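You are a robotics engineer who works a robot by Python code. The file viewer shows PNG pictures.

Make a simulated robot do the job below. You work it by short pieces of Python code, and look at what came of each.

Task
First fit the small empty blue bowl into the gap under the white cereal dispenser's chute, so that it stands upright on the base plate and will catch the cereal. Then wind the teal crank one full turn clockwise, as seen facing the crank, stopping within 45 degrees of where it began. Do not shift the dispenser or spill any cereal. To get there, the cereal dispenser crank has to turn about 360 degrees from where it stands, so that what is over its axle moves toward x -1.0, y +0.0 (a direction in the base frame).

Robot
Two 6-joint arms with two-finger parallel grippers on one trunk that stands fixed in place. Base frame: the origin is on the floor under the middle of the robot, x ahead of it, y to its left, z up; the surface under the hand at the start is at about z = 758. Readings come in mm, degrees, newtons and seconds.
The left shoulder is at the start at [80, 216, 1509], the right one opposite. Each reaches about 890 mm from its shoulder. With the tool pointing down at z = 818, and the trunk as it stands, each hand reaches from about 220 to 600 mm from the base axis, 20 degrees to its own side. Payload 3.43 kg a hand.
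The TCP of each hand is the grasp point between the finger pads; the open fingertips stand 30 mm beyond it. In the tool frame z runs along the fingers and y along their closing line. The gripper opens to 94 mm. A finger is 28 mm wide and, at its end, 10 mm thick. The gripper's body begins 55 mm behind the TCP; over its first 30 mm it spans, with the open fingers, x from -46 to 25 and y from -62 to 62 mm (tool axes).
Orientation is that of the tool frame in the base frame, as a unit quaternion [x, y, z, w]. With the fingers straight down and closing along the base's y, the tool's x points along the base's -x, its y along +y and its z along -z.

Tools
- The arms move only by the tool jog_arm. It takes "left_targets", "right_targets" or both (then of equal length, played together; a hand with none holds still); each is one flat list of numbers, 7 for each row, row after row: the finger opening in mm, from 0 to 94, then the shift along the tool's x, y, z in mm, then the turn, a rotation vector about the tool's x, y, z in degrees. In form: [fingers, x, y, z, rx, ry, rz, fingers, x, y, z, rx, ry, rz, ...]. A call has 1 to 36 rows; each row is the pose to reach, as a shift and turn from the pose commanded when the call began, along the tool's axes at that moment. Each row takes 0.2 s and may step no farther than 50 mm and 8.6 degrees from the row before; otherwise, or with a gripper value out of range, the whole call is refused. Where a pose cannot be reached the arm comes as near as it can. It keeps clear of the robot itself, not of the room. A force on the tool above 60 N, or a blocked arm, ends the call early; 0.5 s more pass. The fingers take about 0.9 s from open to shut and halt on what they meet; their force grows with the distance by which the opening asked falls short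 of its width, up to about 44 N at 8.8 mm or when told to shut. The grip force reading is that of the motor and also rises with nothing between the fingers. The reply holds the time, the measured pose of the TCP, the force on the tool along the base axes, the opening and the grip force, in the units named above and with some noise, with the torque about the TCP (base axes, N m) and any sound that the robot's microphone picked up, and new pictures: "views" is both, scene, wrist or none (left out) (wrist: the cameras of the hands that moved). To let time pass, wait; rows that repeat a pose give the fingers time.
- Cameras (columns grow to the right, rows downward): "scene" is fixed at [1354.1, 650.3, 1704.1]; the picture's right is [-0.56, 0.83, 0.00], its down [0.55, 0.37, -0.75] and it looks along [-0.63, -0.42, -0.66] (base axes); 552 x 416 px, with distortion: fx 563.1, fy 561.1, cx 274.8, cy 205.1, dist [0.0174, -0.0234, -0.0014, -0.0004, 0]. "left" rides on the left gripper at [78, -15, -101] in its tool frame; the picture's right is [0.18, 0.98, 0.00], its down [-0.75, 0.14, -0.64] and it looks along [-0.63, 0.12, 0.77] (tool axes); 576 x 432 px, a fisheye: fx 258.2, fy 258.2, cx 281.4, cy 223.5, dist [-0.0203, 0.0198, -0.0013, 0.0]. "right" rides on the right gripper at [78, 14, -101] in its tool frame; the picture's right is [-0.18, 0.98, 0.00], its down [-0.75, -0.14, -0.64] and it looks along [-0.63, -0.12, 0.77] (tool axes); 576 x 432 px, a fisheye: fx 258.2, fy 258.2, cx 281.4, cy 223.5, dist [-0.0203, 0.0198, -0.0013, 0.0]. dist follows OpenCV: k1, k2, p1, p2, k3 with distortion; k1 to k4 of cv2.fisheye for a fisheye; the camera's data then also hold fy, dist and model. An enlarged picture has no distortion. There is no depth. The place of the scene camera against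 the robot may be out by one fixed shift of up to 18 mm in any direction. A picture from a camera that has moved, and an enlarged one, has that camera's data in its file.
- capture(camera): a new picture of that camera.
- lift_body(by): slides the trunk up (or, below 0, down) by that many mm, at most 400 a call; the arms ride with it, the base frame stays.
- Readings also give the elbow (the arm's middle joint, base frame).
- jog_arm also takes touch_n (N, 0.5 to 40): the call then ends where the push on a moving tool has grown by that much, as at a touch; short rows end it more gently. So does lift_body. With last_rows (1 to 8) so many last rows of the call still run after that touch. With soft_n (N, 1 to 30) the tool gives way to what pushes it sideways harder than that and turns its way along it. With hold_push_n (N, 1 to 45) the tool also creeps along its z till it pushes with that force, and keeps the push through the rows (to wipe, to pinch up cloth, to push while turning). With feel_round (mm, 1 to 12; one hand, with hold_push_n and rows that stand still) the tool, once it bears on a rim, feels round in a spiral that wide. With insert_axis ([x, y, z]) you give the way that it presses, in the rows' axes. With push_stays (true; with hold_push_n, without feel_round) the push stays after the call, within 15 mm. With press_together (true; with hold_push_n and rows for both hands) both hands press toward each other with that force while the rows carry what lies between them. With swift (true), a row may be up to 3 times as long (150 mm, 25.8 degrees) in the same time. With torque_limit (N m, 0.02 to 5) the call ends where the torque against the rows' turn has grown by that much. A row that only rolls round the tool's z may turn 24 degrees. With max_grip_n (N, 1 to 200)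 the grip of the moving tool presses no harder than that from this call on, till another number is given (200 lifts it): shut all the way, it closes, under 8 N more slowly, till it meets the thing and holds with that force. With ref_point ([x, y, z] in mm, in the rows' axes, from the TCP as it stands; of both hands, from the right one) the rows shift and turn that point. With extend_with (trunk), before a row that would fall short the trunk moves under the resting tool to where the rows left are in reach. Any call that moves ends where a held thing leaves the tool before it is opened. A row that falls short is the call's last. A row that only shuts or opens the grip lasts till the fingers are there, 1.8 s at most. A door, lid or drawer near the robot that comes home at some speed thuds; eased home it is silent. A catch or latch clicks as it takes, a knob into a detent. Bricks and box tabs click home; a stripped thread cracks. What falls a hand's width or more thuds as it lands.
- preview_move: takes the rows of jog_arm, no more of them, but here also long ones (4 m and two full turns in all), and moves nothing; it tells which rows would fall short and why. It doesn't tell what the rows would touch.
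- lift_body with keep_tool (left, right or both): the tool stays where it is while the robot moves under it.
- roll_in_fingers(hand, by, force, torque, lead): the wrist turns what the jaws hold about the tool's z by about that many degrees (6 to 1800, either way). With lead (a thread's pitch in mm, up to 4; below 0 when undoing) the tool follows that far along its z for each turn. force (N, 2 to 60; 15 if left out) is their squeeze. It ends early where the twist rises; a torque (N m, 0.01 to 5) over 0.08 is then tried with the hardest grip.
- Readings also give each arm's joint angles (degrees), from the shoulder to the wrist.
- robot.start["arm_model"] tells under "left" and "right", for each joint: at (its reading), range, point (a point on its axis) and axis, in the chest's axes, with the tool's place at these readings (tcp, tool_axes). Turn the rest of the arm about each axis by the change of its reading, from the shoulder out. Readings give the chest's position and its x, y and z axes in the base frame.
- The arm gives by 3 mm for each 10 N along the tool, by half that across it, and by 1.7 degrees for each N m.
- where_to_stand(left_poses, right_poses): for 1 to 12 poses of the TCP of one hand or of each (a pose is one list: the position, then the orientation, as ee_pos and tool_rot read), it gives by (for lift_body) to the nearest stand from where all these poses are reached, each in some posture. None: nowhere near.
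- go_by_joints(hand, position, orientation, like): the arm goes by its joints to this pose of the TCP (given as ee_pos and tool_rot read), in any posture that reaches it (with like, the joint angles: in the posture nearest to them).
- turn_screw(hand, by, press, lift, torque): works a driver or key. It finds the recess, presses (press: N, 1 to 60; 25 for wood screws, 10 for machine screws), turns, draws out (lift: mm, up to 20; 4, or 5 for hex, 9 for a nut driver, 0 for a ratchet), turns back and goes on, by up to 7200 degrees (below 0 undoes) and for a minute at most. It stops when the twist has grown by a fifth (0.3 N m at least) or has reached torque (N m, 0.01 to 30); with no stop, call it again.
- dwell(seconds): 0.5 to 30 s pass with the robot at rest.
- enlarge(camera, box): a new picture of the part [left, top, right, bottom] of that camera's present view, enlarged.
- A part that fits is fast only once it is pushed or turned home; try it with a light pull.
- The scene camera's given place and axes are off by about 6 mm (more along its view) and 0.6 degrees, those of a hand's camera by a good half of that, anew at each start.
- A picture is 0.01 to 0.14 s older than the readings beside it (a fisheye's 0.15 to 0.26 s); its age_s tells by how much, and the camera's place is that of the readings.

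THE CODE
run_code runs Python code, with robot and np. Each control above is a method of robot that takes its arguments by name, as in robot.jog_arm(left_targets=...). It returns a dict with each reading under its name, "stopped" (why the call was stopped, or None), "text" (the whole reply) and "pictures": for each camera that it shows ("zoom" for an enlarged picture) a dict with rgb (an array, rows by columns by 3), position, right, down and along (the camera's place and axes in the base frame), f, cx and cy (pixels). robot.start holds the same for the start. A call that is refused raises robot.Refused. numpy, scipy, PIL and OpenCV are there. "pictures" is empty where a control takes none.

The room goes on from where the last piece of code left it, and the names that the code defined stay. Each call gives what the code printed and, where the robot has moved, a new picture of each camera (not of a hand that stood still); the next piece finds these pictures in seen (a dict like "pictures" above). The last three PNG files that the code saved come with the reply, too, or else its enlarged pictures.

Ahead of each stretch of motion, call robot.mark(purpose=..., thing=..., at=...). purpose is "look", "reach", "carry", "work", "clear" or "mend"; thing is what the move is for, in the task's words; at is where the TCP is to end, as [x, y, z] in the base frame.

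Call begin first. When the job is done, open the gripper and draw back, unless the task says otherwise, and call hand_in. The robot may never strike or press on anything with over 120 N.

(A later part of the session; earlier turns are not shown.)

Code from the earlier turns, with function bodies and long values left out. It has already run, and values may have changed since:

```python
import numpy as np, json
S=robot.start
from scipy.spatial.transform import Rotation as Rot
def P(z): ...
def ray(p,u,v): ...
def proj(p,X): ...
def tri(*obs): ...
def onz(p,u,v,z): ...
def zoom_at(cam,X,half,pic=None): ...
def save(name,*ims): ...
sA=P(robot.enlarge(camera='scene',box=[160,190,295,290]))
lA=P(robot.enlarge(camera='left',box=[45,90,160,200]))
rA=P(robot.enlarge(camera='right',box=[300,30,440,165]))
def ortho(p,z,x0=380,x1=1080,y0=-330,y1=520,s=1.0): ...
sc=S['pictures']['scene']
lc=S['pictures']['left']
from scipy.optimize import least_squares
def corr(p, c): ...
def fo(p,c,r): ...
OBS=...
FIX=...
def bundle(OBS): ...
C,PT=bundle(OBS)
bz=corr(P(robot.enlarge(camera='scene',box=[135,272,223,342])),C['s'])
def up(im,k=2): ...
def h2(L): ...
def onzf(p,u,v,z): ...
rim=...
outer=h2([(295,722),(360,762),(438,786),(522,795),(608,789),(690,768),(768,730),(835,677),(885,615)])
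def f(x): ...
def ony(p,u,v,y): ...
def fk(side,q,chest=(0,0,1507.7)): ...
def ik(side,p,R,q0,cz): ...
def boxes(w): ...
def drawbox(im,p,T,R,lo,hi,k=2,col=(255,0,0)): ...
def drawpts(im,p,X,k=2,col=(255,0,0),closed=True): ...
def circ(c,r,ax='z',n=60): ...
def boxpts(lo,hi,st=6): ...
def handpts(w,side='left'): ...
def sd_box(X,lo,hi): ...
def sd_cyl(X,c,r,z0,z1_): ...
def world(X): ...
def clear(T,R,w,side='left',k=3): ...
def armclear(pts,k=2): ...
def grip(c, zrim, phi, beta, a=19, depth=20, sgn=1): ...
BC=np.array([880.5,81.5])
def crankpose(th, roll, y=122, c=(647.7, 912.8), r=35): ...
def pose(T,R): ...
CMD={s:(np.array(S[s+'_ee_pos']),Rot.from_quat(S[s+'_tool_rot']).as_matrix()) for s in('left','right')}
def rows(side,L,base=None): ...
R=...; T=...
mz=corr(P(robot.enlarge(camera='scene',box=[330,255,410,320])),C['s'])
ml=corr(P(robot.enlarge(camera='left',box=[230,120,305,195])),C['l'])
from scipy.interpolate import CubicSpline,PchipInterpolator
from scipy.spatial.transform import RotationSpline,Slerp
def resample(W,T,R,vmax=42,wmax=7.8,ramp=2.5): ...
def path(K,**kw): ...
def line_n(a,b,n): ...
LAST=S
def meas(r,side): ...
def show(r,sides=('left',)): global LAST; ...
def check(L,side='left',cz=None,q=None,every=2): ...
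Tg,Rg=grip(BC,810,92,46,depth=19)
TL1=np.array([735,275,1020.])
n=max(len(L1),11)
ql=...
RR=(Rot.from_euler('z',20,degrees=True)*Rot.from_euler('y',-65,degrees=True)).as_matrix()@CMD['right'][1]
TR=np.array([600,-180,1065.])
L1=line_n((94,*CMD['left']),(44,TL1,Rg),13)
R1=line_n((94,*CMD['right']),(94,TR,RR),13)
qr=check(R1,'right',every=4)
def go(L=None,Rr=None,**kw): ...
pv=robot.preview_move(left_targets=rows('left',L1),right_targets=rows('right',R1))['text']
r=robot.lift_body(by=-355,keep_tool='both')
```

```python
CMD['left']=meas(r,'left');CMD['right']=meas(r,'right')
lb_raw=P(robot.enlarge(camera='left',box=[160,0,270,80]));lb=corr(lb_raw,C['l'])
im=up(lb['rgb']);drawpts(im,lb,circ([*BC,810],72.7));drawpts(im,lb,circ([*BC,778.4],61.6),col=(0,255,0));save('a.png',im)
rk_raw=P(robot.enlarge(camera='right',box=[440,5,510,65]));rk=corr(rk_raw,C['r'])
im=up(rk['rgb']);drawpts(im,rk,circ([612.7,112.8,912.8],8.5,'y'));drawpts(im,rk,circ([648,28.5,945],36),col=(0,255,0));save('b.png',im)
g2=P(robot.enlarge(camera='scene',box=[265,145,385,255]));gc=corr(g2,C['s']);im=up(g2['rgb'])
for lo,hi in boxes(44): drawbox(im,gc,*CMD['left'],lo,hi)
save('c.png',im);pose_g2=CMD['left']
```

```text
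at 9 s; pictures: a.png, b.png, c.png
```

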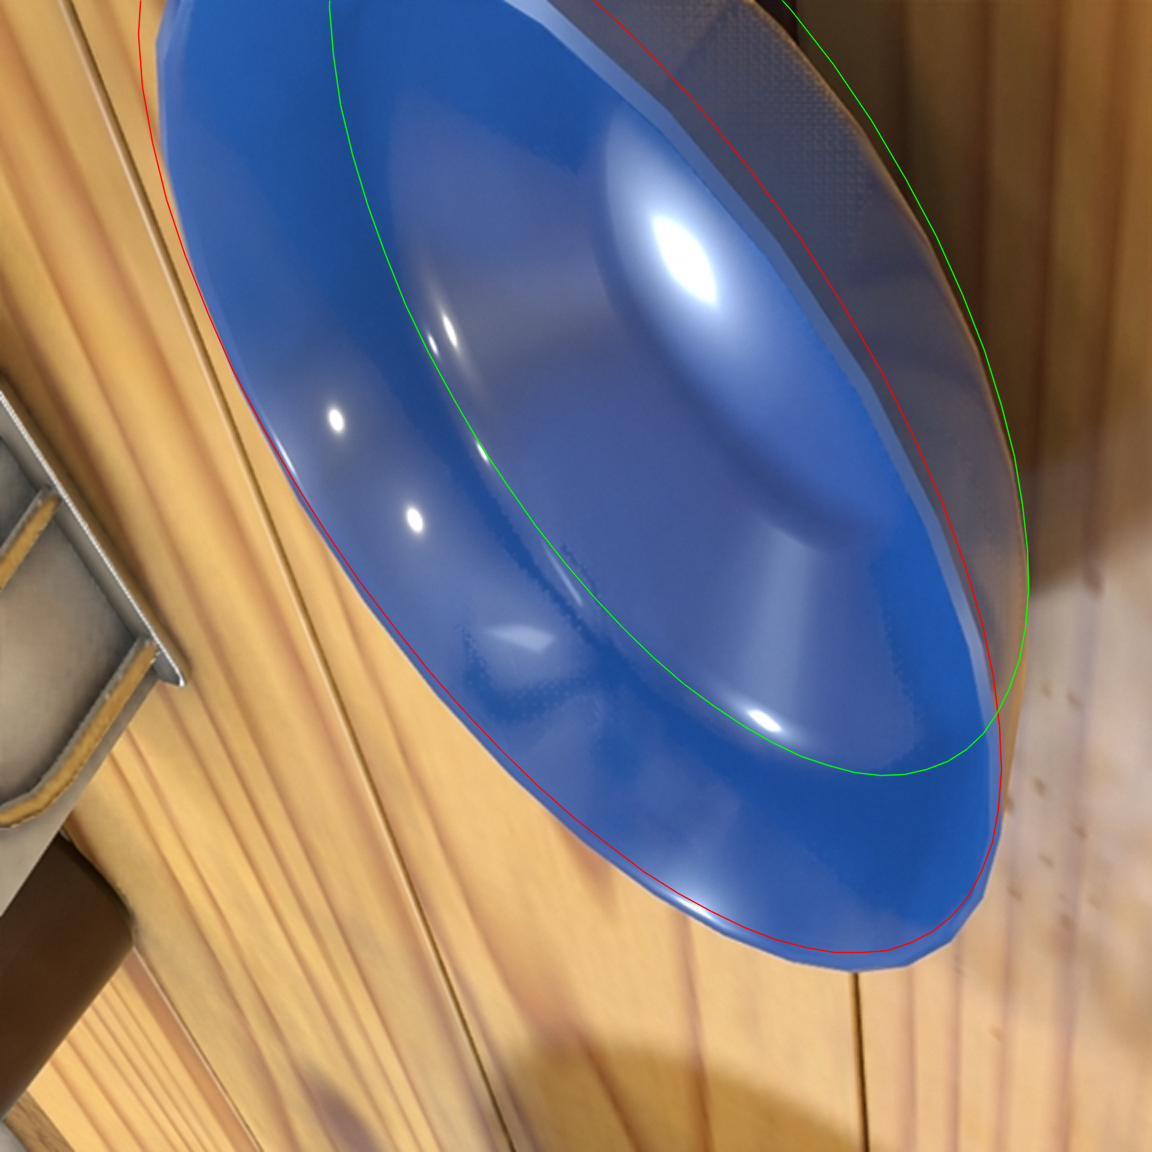

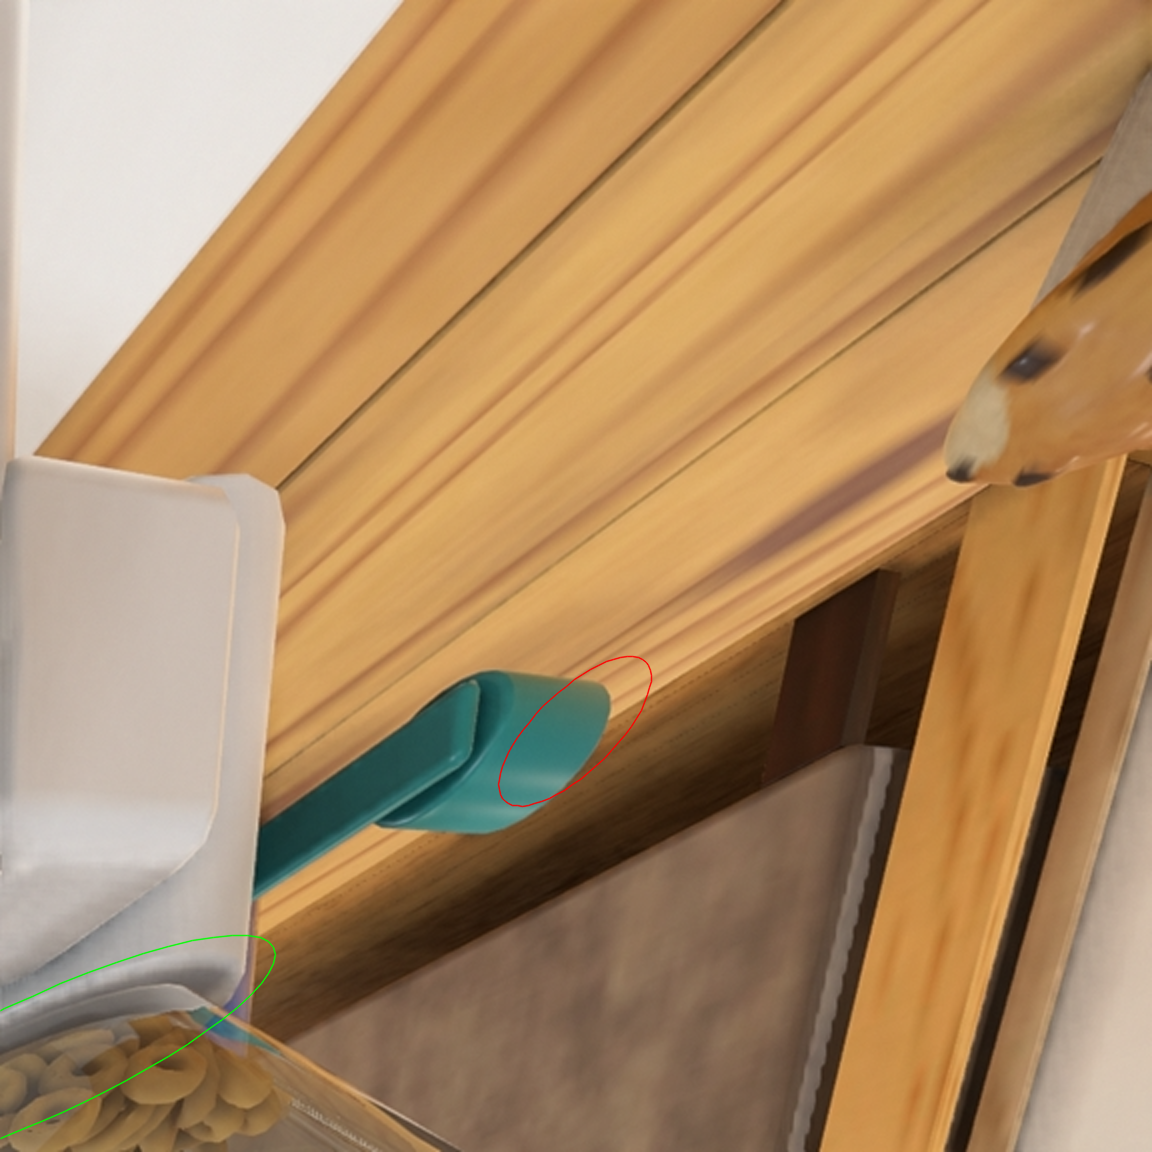

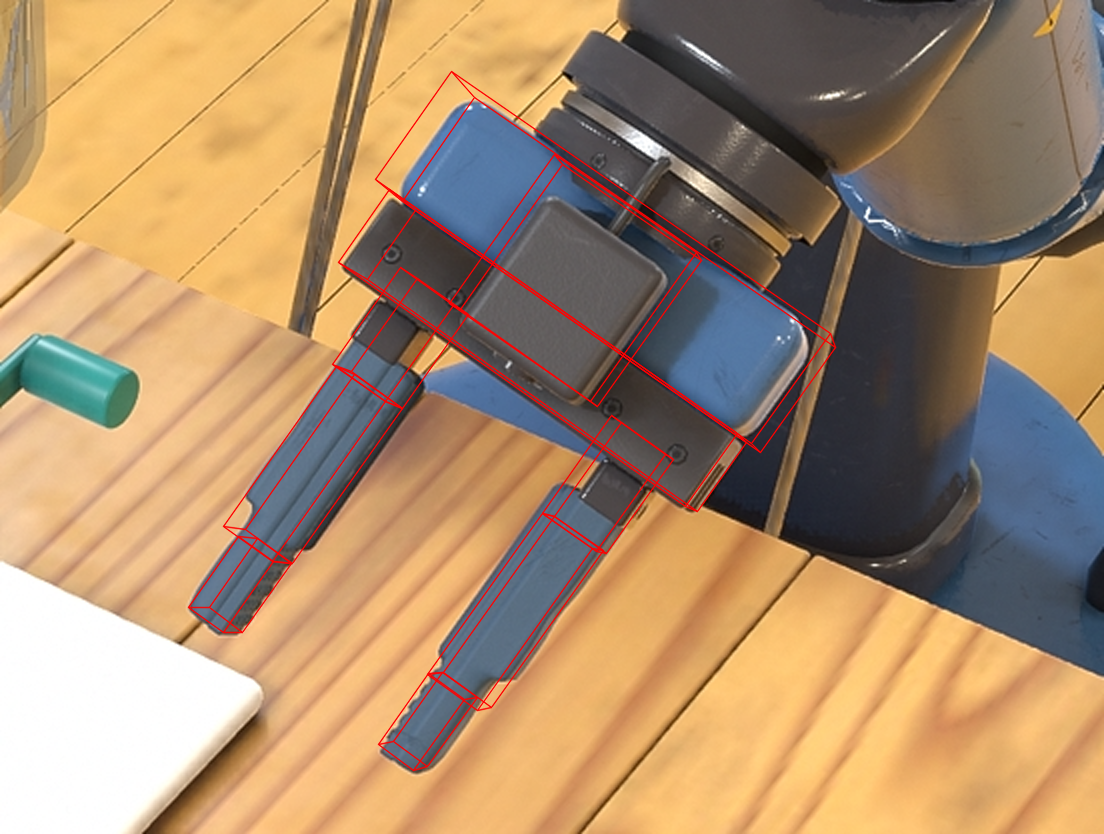

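```python
OBS['hend'].append(('r',rk_raw,*h2([(534,757)])[0],1.0))
OBS['m1']=[('s',corr(mz,0*C['s'])|{k:sc[k] for k in('position','right','down','along')},293,141,.7),('l',ml|{k:lc[k] for k in('position','right','down','along')},310,365,.7)]
T,R=pose_g2
FIX+= [('s',g2,*h2([(218,621)])[0],T+R@[0,-27,30]),('s',g2,*h2([(405,757)])[0],T+R@[0,27,30])]
C,PT=bundle(OBS)
def resc(p): return corr(p|{k:sc[k] for k in('position','right','down','along')},C['s'])
bz=resc(bz);lb=corr(lb_raw,C['l'])
riml=h2([(156,48),(163,165),(197,280),(245,395),(300,500),(362,598),(435,692),(505,768),(580,838),(655,895),(725,935),(790,960),(855,972),(908,966),(952,941),(983,898),(1000,830),(1000,745),(982,638),(938,515),(873,385),(783,248),(672,117),(548,5)])
outl=h2([(760,8),(858,122),(930,240),(980,355),(1012,465),(1027,560)])
def f(x):
    cx,cy,R,zr,zc,Ro=x;r=[]
    for p,L,rr,z,w in((bz,rim,R,zr,1),(lb,riml,R,zr,1),(bz,outer,Ro,zc,.6),(lb,outl,Ro,zc,.6)):
        r+=[w*(np.hypot(*(onzf(p,u,v,z)[:2]-[cx,cy]))-rr) for u,v in L]
    return r
s=least_squares(f,[880,80,70,810,780,60]);print('bowl',s.x.round(1),s.cost,np.round(s.fun,1));bw=s.x
print('wall',np.degrees(np.arctan2(bw[2]-bw[5],bw[3]-bw[4])))
```

```text
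cost 8.260736350317401 table 755.2 {'s': array([-13.32,   4.18,   6.42,  -0.31,  -0.22,  -0.06]), 'l': array([ 1.  ,  1.11,  0.2 , -0.02,  0.03,  0.01]), 'r': array([ 2.32,  1.4 , -2.46, -0.11,  0.24,  0.08])}
c_mp [559.8 129.  760.7] [1.6 1.3 2. ] [1.6, 1.2, 0.7]
c_pp [736.6 128.  764.6] [1.7 1.7 2.4] [0.0, 0.0]
c_pm [737.  -80.6 762.9] [1.7 1.7 2.4] [0.9, 0.9]
c_mm [559.  -79.6 764.3] [1.9 1.9 2.8] [0.8, 0.8]
hend [613.8 113.3 913.8] [1.1 0.9 1.1] [0.1, 0.1, 0.8]
armtip [608.8  79.3 918.1] [1.2 1.1 1.3] [0.0, 0.0]
armhub [654.2  81.9 914. ] [1.6 1.7 1.9] [0.4, 0.4]
K1 [854.8 -80.  755.2] [1.9 1.8 1.6] [1.2, 0.4, 1.8]
K2 [704.2 468.9 755.2] [2.2 1.8 1.6] [0.5, 0.5]
K3 [ 584.8 -113.9  755.2] [2.1 2.1 1.6] [0.2, 0.2]
K4 [777.7 258.2 755.2] [2.9 2.4 1.6] [0.6, 0.5]
K5 [425.6  98.3 755.2] [2.9 2.7 1.6] [0.7, 0.8]
m1 [618.  373.8 828.2] [1.4 1.1 1.6] [0.1, 0.1]
fix [0.8, 0.4, 0.4, 0.6, 0.7, 0.4, 0.3, 0.3]
bowl [882.2  83.9  72.4 813.3 779.   59.5] 9.254638834543345 [ 0.4  0.5  0.7  0.6  0.4  0.7  0.7  0.6  0.4  0.2  0.2  0.1  0.  -0.2
 -0.4 -0.5 -0.5 -0.5 -0.5 -0.6 -0.7 -0.9 -0.8 -0.5 -0.   0.4  0.6  0.6
 -0.8 -0.7 -1.2 -1.3 -0.9 -0.3 -0.3 -0.4 -0.   0.2  0.1  0.   0.4  0.7
  0.8  0.8  0.4  0.4  0.8  0.6  0.4  0.1 -0.4 -0.7  0.5  0.2 -0.3 -0.4
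 -0.4 -0.2 -0.1 -0.2 -0.2 -0.3  0.2  0.4  0.3  0.2  0.3]
wall 20.60228206035447
at 9 s; pictures: none, as the robot has not moved
```

```python
BC=bw[:2].copy();ZR=813.3;AX=np.array([648.6,29.0])
def bowlpts(c,zr):
    prof=[(72.4,0),(69,0),(68,-11),(64.5,-11),(64,-23),(60,-23),(59.5,-34),(55,-32),(46,-46),(43,-43),(33,-58),(31,-53),(15,-58)]
    return np.vstack([circ([c[0],c[1],zr+dz],rr,n=72) for rr,dz in prof])
def bowlclear(T,R,w,B):
    X=(B-T)@R;return round(min(float(sd_box(X,lo,hi).min()) for lo,hi in boxes(w)),1)
Tg,Rg=grip(BC,ZR,93,46,a=20,depth=19)
et=np.array([-np.sin(np.radians(93)),np.cos(np.radians(93)),0]);Tg=Tg-5*et-1.5*Rg[:,1]
print(Tg.round(1))
pre=Tg-45*Rg[:,2]-22*Rg[:,0]
L2=path([(44,*CMD['left']),(44,pre,Rg),(44,Tg,Rg)],vmax=26,ramp=3.5)
check(L2);B0=bowlpts(BC,ZR);print([bowlclear(T,R,w,B0) for w,T,R in L2])
print(robot.preview_move(left_targets=rows('left',L2))['text'])
```

```text
[871.8 153.  815.5]
0 [ 737.  271. 1019.] [ 11.  46.  94.  20. -95.   9.] 0.0 [('hopper', 132.3), ('crank', 154.7)] [('table', 125)]
2 [ 754.  256. 1003.] [  9.  46.  91.  18. -90.  10.] 0.0 [('hopper', 119.4), ('crank', 132.6)] [('table', 124)]
4 [782. 231. 973.] [  6.  46.  83.  16. -83.  10.] 0.0 [('hopper', 91.0), ('crank', 96.4)] [('table', 124)]
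6 [807. 209. 939.] [  3.  47.  75.  15. -75.  10.] 0.0 [('crank', 73.5), ('hopper', 76.5)] [('hopper', 105)]
8 [831. 188. 902.] [  1.  48.  65.  14. -66.  10.] 0.0 [('crank', 60.4), ('hopper', 81.0)] [('hopper', 84)]
10 [852. 170. 864.] [ -0.  51.  53.  13. -56.   9.] 0.0 [('crank', 63.1), ('table', 67.6)] [('crank', 66)]
12 [867. 157. 828.] [ -2.  55.  38.  14. -46.   8.] 0.0 [('table', 31.9), ('plate', 56.9)] [('crank', 49)]
14 [872. 153. 816.] [ -2.  58.  31.  15. -41.   6.] 0.0 [('table', 19.6), ('plate', 44.0)] [('crank', 45)]
[224.6, 215.2, 199.5, 177.5, 155.6, 133.6, 111.5, 89.7, 68.4, 48.5, 29.5, 17.9, 18.1, 16.4, 15.4]
every row is in reach
at 9 s; pictures: scene
```

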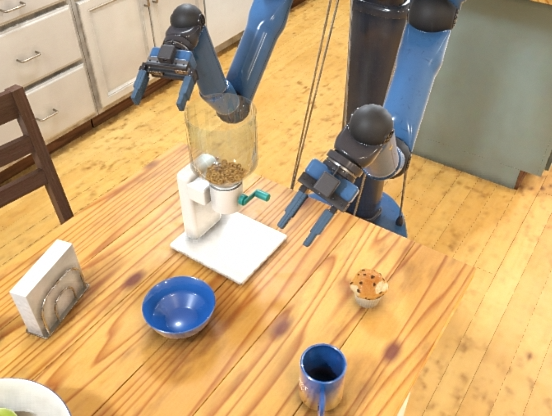

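```python
robot.mark(purpose='reach',thing='small empty blue bowl',at=Tg.round(1).tolist())
r=go(L2)
g3=P(robot.enlarge(camera='scene',box=[130,225,290,345]))
l3=P(robot.enlarge(camera='left',box=[150,70,400,270]))
```

```text
stopped: None t 12.3 chest [-0.5, -0.1, 1155.4]
left [[873.3, 152.9, 816.5], [-0.09, 0.904, -0.15, 0.391], [-0.2, 0.4, -0.3], [-0.02, 0.01, 0.0], 44.2, 0.1, [-1.9, 57.8, 0.0, 30.9, 15.4, -41.1, 6.2]]
at 12 s; pictures: scene, left, 045_zoom.png, 046_zoom.png
```

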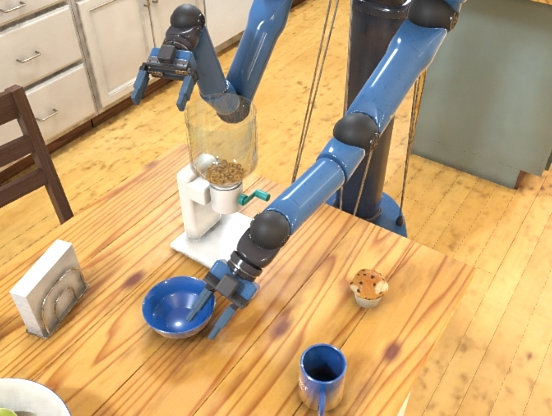

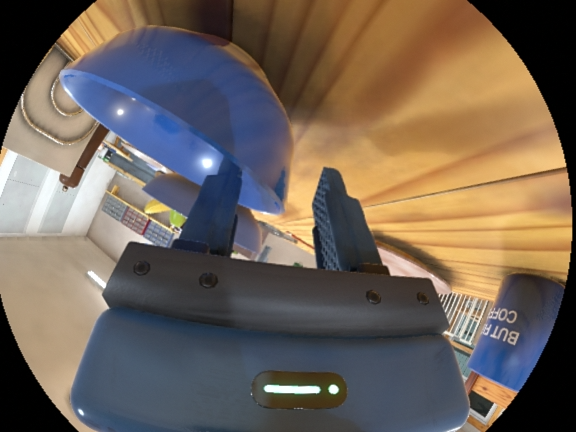

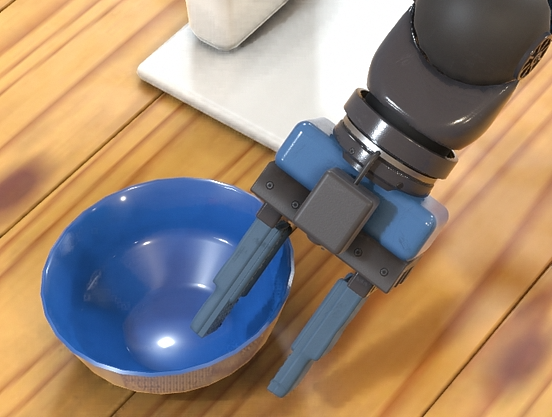

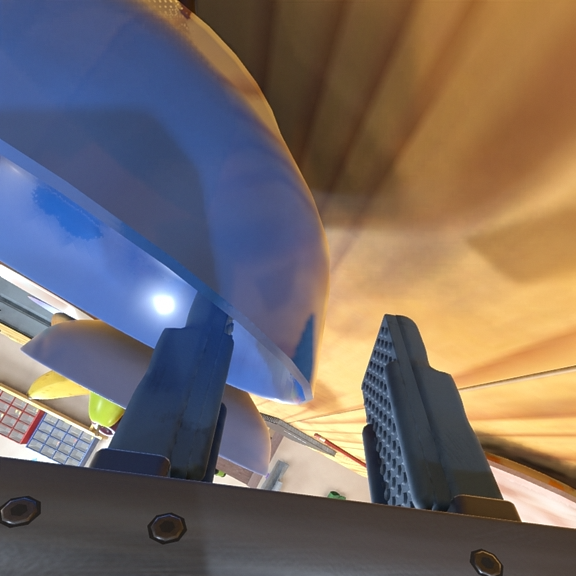

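```python
lpre=seen['left']
r=go([(0,Tg,Rg)])
F=np.linalg.norm(r['left_contact_force'])
assert not r['stopped'] and F<25 and r['left_gripper_width']>0.5
Tl=Tg+[-6,18,32]
robot.mark(purpose='carry',thing='small empty blue bowl',at=Tl.round(1).tolist())
r=go(path([(0,Tg,Rg),(0,Tg+[0,2,14],Rg),(0,Tl,Rg)],vmax=12,ramp=2))
g4=P(robot.enlarge(camera='scene',box=[130,225,290,345]))
```

```text
stopped: None t 13.2 chest [-0.8, -0.3, 1155.5]
left [[873.3, 152.7, 816.7], [-0.092, 0.904, -0.15, 0.39], [-0.2, -1.0, 1.9], [-0.11, -0.01, -0.02], 7.4, 44.6, [-1.8, 57.8, 0.0, 31.0, 15.6, -41.2, 6.2]]
stopped: None t 14.7 chest [-0.1, 0.0, 1155.4]
left [[867.2, 172.0, 847.2], [-0.09, 0.905, -0.147, 0.39], [0.0, 0.0, -2.4], [0.14, 0.05, 0.02], 7.3, 44.3, [-0.4, 54.5, 0.0, 43.4, 14.3, -50.5, 7.4]]
at 15 s; pictures: scene, left, 050_zoom.png
```

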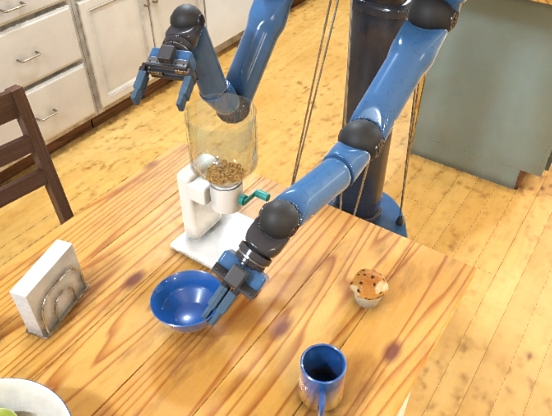

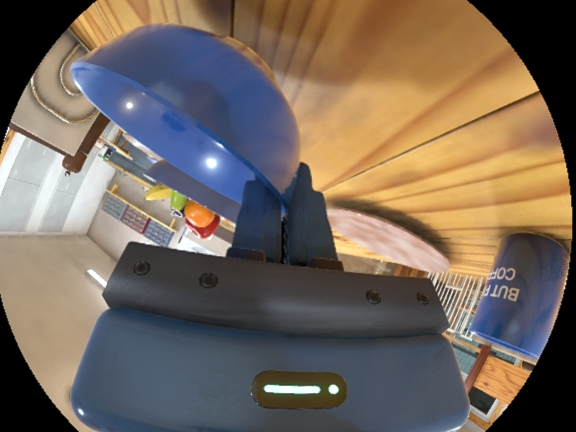

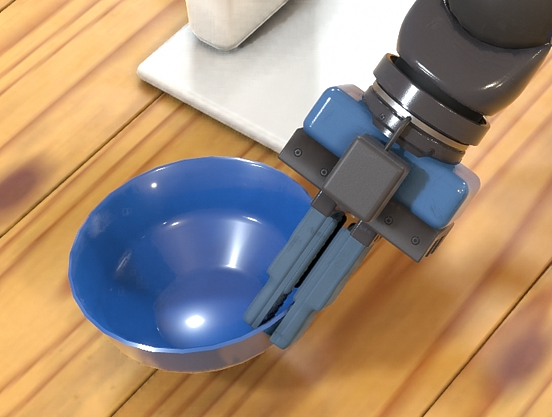

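```python
bz2=corr(P(robot.enlarge(camera='scene',box=[142,266,230,336])),C['s'])
lh=corr(seen['left'],C['l']);lp=corr(lpre,C['l'])
Tm,Rm=meas(r,'left');pred=np.r_[BC,ZR]+Tm-[873.3,152.9,816.5]
im=up(bz2['rgb']);drawpts(im,bz2,circ(pred,72.4));save('a.png',im)
im=up(lh['rgb'],4);drawpts(im,lh,circ(pred,72.4),k=4);save('b.png',im[:1000,200:1400])
im=up(lp['rgb'],4);drawpts(im,lp,circ(np.r_[BC,ZR],72.4),k=4);drawpts(im,lp,circ(np.r_[BC,779],59.5),k=4,col=(0,255,0));save('c.png',im[:1000,200:1400])
```

```text
at 15 s; pictures: a.png, b.png, c.png
```

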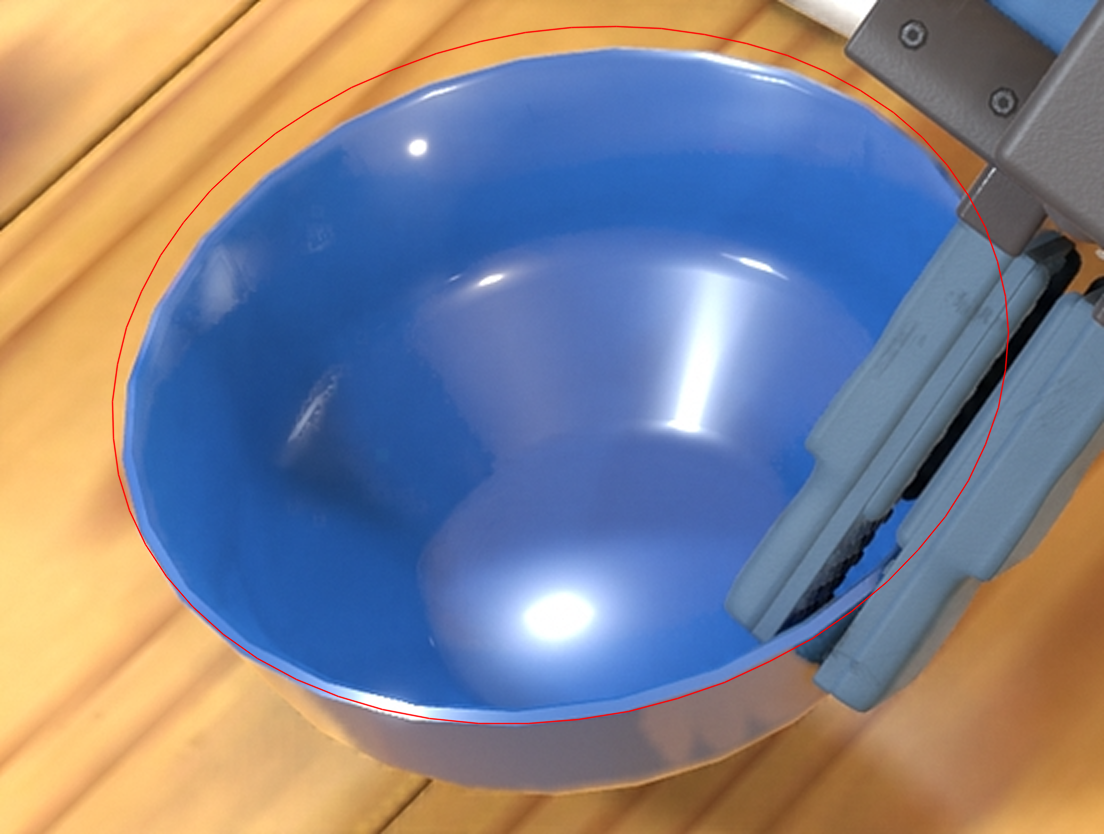

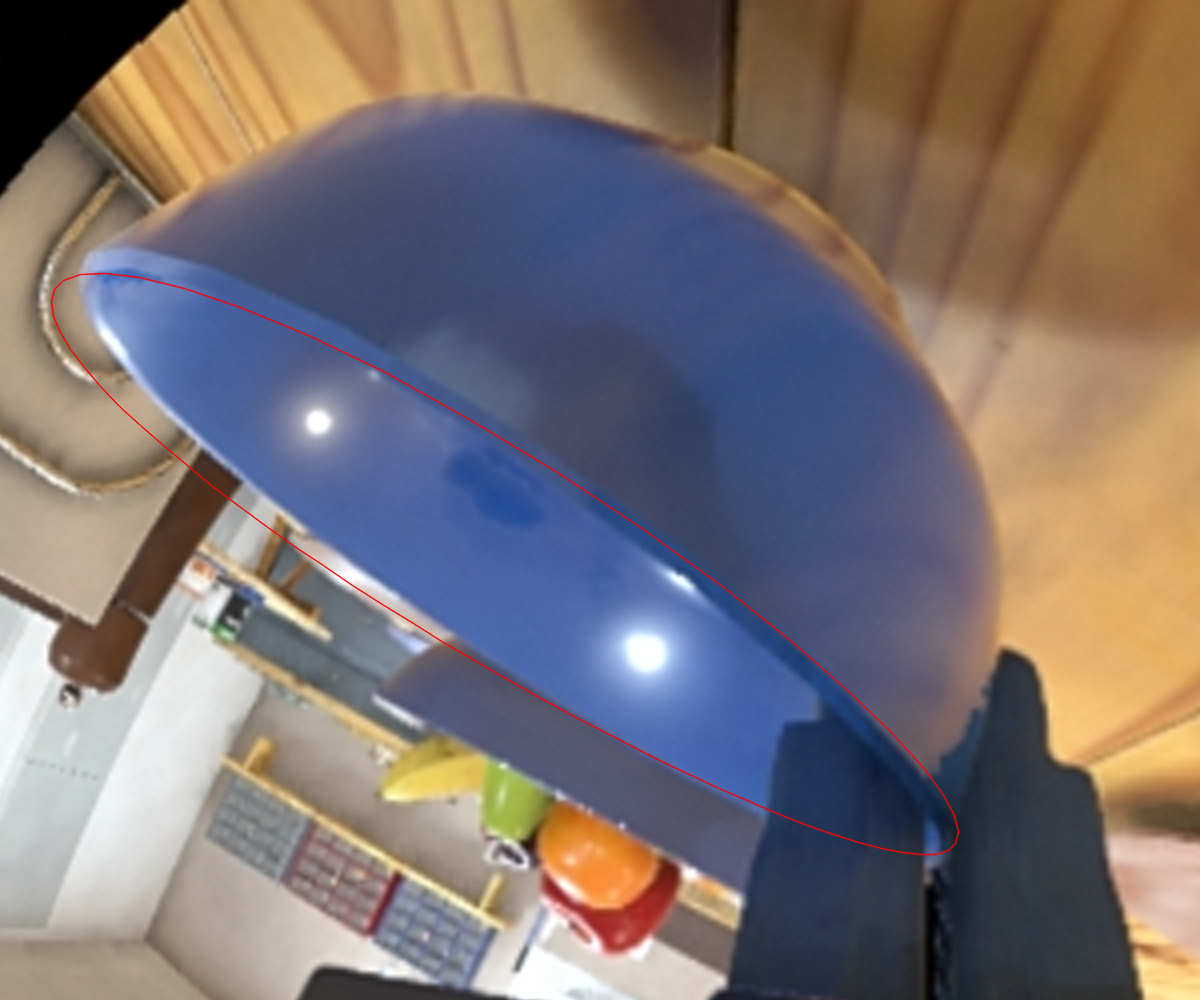

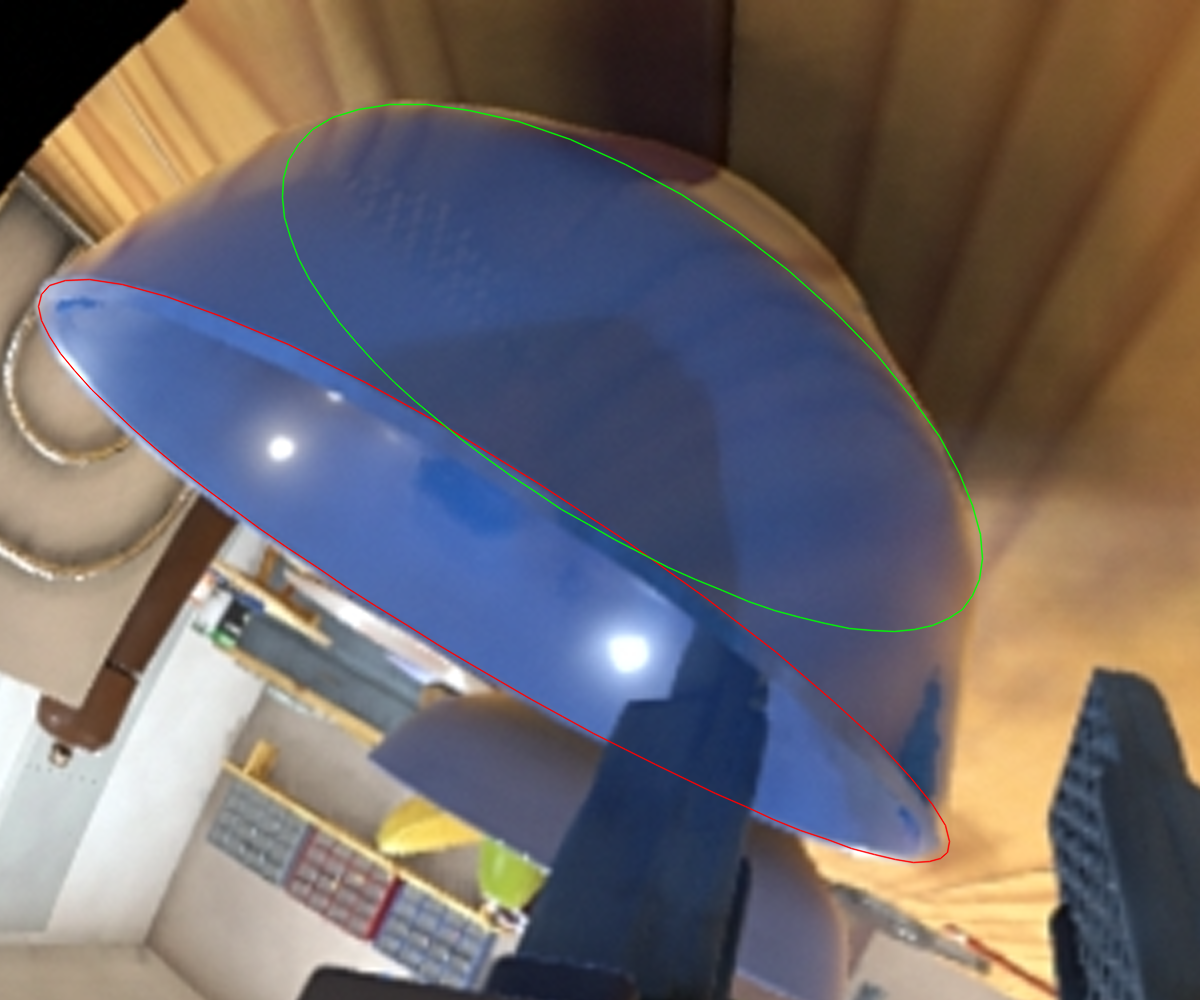

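```python
rs=h2([(122,460),(128,385),(154,312),(199,243),(263,180),(341,126),(430,85),(524,60),(618,48),(708,51),(795,71),(874,106),(935,157),(140,534),(183,600),(245,654),(327,696),(422,720),(526,724),(632,711),(730,680)])
rl=[((u+200+.5)/4-.5,(v+.5)/4-.5) for u,v in[(84,275),(97,325),(140,385),(200,445),(280,510),(370,577),(455,638),(560,700),(660,755),(760,802),(110,248),(200,265),(300,307),(385,352),(600,497),(760,628),(945,810)]]
def fitrim(obs,x0):
    def f(x):
        n=np.array([x[3],x[4],1]);n/=np.linalg.norm(n);a=np.cross([0,1,0],n);a/=np.linalg.norm(a);b=np.cross(n,a)
        t=np.linspace(0,2*np.pi,3000);Q=x[:3]+72.3*(np.outer(np.cos(t),a)+np.outer(np.sin(t),b));r=[]
        for p,L in obs:
            for u,v in L:
                o,d=ray(p,u,v);D=np.linalg.norm(np.cross(Q-o,d),axis=1);i=D.argmin()
                tg=-np.sin(t[i])*a+np.cos(t[i])*b;m=np.cross(tg,d);r.append((Q[i]-o)@m/np.linalg.norm(m))
        return r
    s=least_squares(f,x0,x_scale=[1,1,1,.01,.01]);return s
s=fitrim([(bz2,rs),(lh,rl)],np.r_[pred,0,0]);print(s.x.round(3),np.round(s.fun,1),pred)
nb=np.array([s.x[3],s.x[4],1]);nb/=np.linalg.norm(nb)
c_t=Rm.T@(s.x[:3]-Tm);n_t=Rm.T@nb
sAc=corr(sA,C['s']);lAc=corr(lA,C['l']);rAc=corr(rA,C['r'])
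for nm,p in(('a.png',sAc),('b.png',lAc),('c.png',rAc)):
    im=up(p['rgb']);drawbox(im,p,np.zeros(3),np.eye(3),[558.5,-81,755.5],[738.5,129,765.5]);drawbox(im,p,np.zeros(3),np.eye(3),[603.5,-72,765.5],[693.5,-37,970],col=(0,160,0))
    drawpts(im,p,circ([*AX,881],36),col=(0,0,255));save(nm,im)
```

```text
[ 8.76506e+02  1.04817e+02  8.42509e+02 -5.00000e-03 -4.40000e-02] [ 0.2 -0.  -0.2 -0.3 -0.6 -0.5 -0.5 -0.6 -0.3 -0.  -0.   0.1 -0.4  0.3
 -0.  -0.2 -0.2 -0.2 -0.4 -0.3 -0.3 -0.1  0.2  0.6  0.7  0.4  0.3  0.7
 -0.2 -0.7 -1.5  0.6  0.2  0.1  0.  -0.5 -0.9 -0.3] [876.10384769 103.0391811  844.        ]
at 15 s; pictures: a.png, b.png, c.png
```

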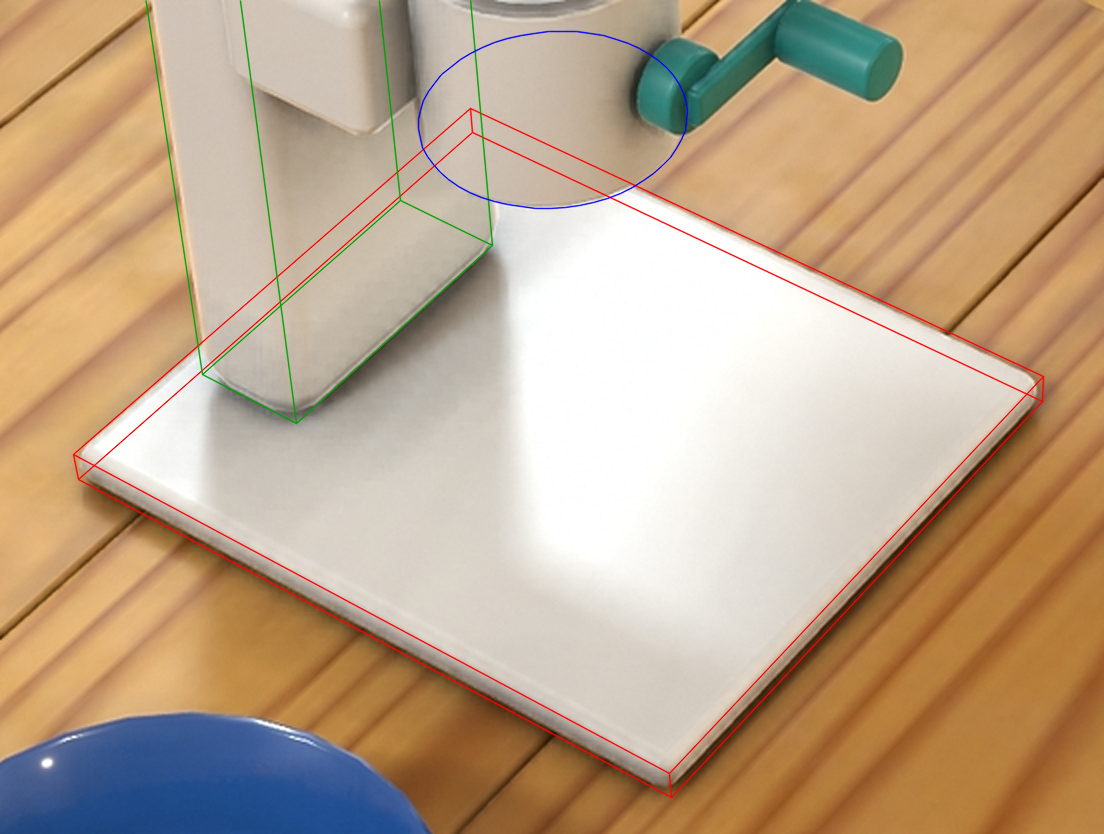

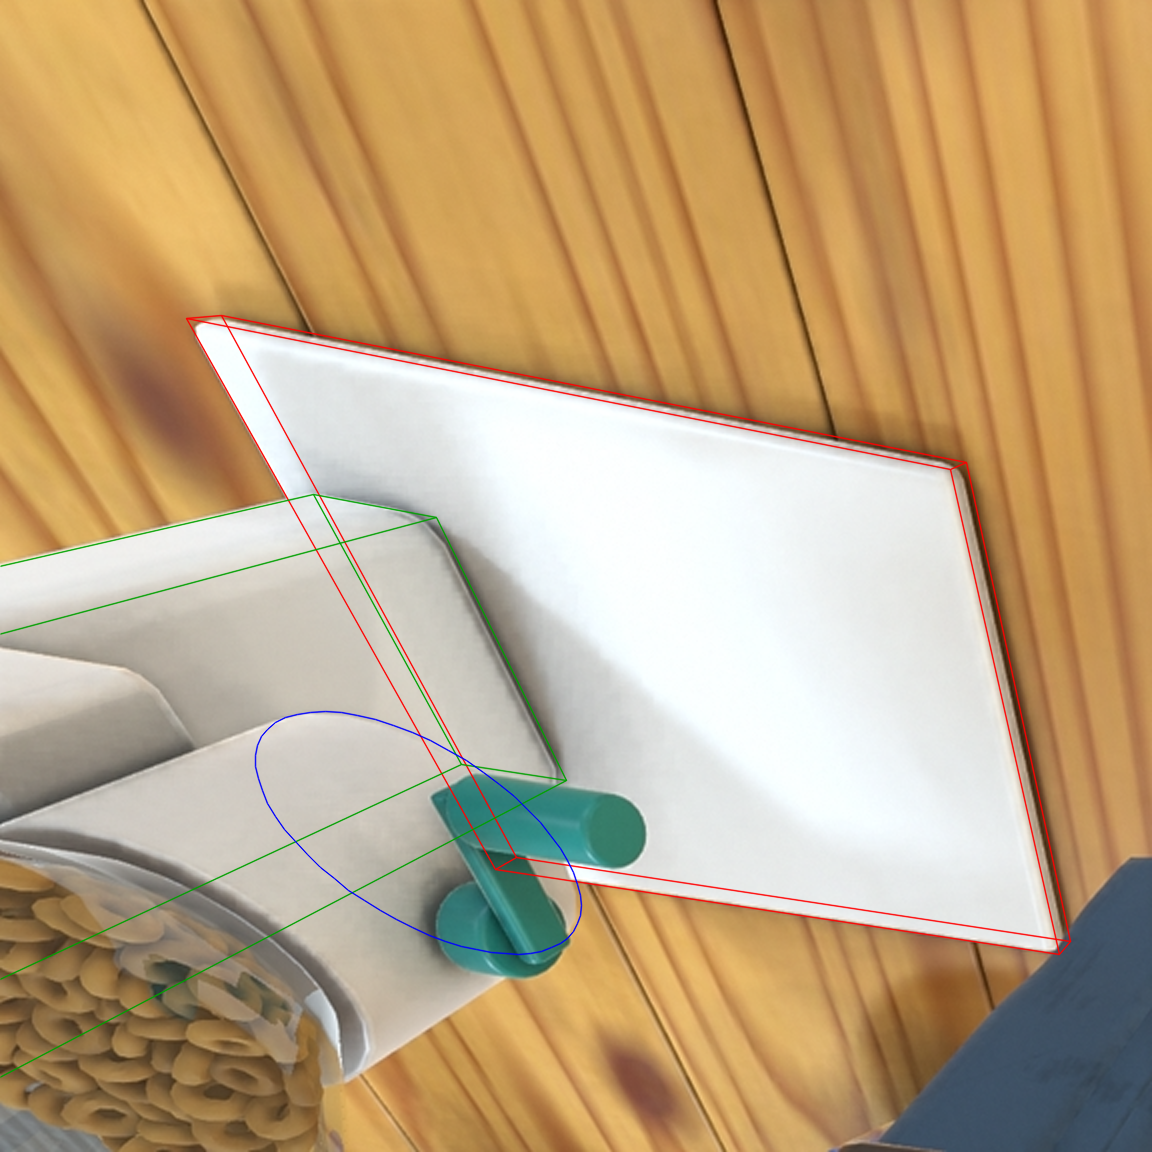

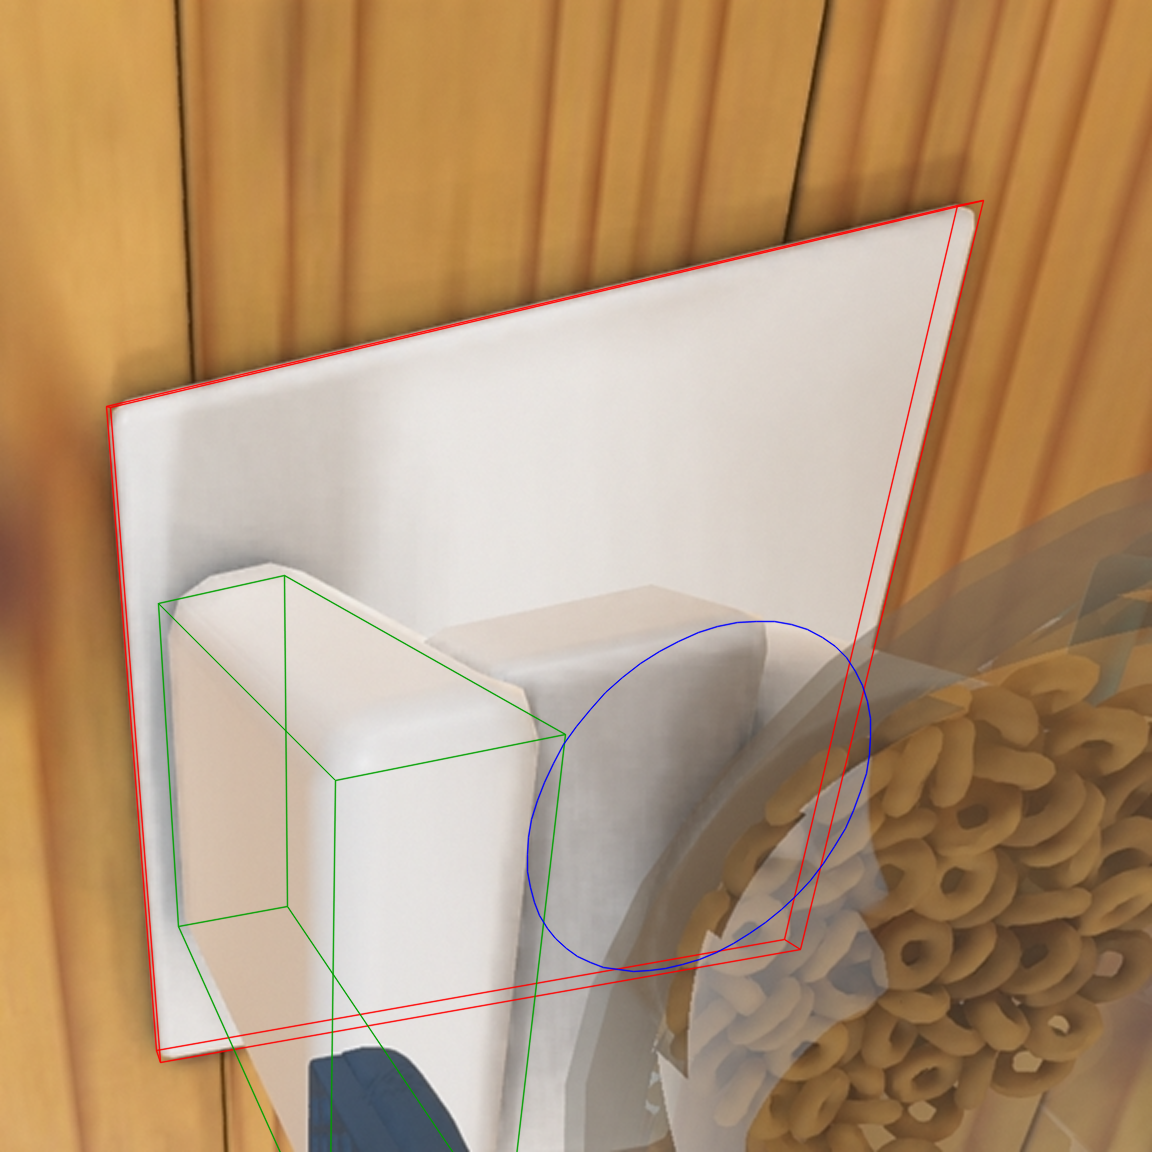

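```python
def world(X):
    r=np.hypot(X[:,0]-AX[0],X[:,1]-AX[1])
    cone=((r-36)*48-(X[:,2]-946)*34)/np.hypot(48,34)
    return dict(body=sd_cyl(X,AX,36,881,946),hopper=np.maximum(sd_cyl(X,AX,70,946,1118),cone),
      column=sd_box(X,[600,-72,760],[696,-37.5,976]),brk=sd_box(X,[614,-40,910],[682,0,960]),
      crank=np.minimum(np.minimum(sd_box(X,[605,77,905],[623,114,923]),sd_box(X,[605,77,908],[655,84,920])),sd_box(X,[636,60,902],[661,79,926])),
      plate=sd_box(X,[558,-82,750],[739,129,766]),table=sd_box(X,[398,-600,715],[1500,640,756]),
      muffin=np.linalg.norm(X-[613,368,790],axis=1)-41,mug=sd_cyl(X,[850,405],42,750,865))
ax_=np.cross(nb,[0,0,1]);Rlev=Rot.from_rotvec(ax_).as_matrix()@Rm
def bowlpose(x,y,z,yaw):
    R=Rot.from_euler('z',yaw,degrees=True).as_matrix()@Rlev
    return (0,np.array([x,y,z])-R@c_t,R)
CMD['left']=(Tm,Rm)
K=[(0,Tm,Rm),bowlpose(780,128,843,5),bowlpose(690,124,841,17),bowlpose(648,85,838,30),bowlpose(647,46,833,34)]
L3=path(K,vmax=20,ramp=3)
check(L3,every=1)
for w,T,R in L3[::3]+L3[-1:]:
    c=T+R@c_t;print(c.round(),sorted({a:round(float(b.min()),1) for a,b in world(bowlpts(c,c[2])).items()}.items(),key=lambda x:x[1])[:3])
print(robot.preview_move(left_targets=rows('left',L3))['text'])
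```

```text
0 [864. 173. 847.] [ -0.  54.  44.  14. -51.   7.] 0.0 [('table', 58.7), ('crank', 75.8)] [('crank', 63)]
1 [855. 176. 847.] [  0.  51.  49.  14. -53.   8.] 0.0 [('table', 58.4), ('crank', 73.7)] [('crank', 64)]
2 [840. 181. 847.] [  0.  48.  56.  14. -57.  10.] 0.0 [('table', 58.1), ('crank', 68.4)] [('crank', 66)]
3 [821. 186. 846.] [  1.  44.  64.  13. -60.  11.] 0.0 [('crank', 57.5), ('table', 57.6)] [('crank', 70)]
4 [802. 190. 846.] [  1.  40.  71.  13. -63.  13.] 0.0 [('crank', 49.9), ('table', 57.2)] [('crank', 73)]
5 [783. 193. 845.] [  1.  37.  77.  12. -65.  15.] 0.0 [('crank', 45.7), ('table', 56.7)] [('crank', 75)]
6 [764. 194. 845.] [  1.  33.  82.  11. -67.  17.] 0.0 [('crank', 43.4), ('table', 56.3)] [('table', 75)]
7 [745. 194. 844.] [  1.  30.  88.  10. -69.  19.] 0.0 [('crank', 40.4), ('table', 56.0)] [('table', 68)]
8 [726. 193. 844.] [  0.  27.  93.   7. -71.  22.] 0.0 [('crank', 38.5), ('table', 55.6)] [('table', 63)]
9 [706. 192. 844.] [ -1.  24.  98.   5. -72.  25.] 0.0 [('crank', 29.4), ('table', 55.3)] [('table', 61)]
10 [687. 190. 843.] [ -2.  21. 102.   2. -74.  28.] 0.0 [('crank', 22.9), ('table', 55.0)] [('table', 61)]
11 [668. 187. 843.] [ -3.  19. 106.  -2. -75.  31.] 0.0 [('crank', 17.0), ('table', 54.5)] [('table', 65)]
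12 [650. 182. 842.] [ -5.  16. 110.  -6. -77.  36.] 0.0 [('crank', 14.4), ('table', 54.0)] [('table', 71)]
13 [633. 172. 842.] [ -8.  14. 112. -11. -78.  41.] 0.0 [('crank', 12.5), ('table', 53.4)] [('table', 78)]
14 [619. 160. 841.] [-12.  13. 114. -16. -80.  46.] 0.0 [('crank', 7.4), ('table', 52.7)] [('table', 84)]
15 [608. 144. 840.] [-16.  13. 115. -21. -82.  51.] 0.0 [('crank', 3.1), ('plate', 45.9)] [('table', 88)]
16 [604. 125. 838.] [-19.  13. 114. -25. -83.  56.] 0.0 [('crank', 5.9), ('plate', 40.0)] [('hopper', 89)]
17 [602. 109. 836.] [-22.  14. 112. -28. -84.  60.] 0.0 [('crank', 6.8), ('body', 32.7)] [('hopper', 85)]
18 [602. 100. 835.] [-23.  14. 111. -30. -84.  61.] 0.0 [('crank', 11.3), ('body', 27.5)] [('hopper', 83)]
19 [602.  97. 835.] [-24.  15. 111. -30. -84.  62.] 0.0 [('crank', 12.9), ('body', 25.7)] [('hopper', 83)]
[874. 106. 843.] [('table', 28.5), ('plate', 86.3), ('body', 135.0)]
[833. 119. 843.] [('table', 28.8), ('plate', 54.7), ('body', 103.9)]
[779. 128. 843.] [('plate', 20.4), ('table', 29.0), ('body', 67.4)]
[728. 127. 842.] [('plate', 18.3), ('table', 28.3), ('body', 42.6)]
[681. 121. 841.] [('plate', 16.6), ('table', 26.6), ('body', 40.4)]
[649.  90. 838.] [('plate', 14.4), ('table', 24.4), ('body', 42.6)]
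[647.  49. 833.] [('plate', 9.4), ('column', 14.1), ('table', 19.4)]
[647.  46. 833.] [('plate', 9.0), ('column', 11.1), ('table', 19.0)]
every row is in reach
at 15 s; pictures: scene
```

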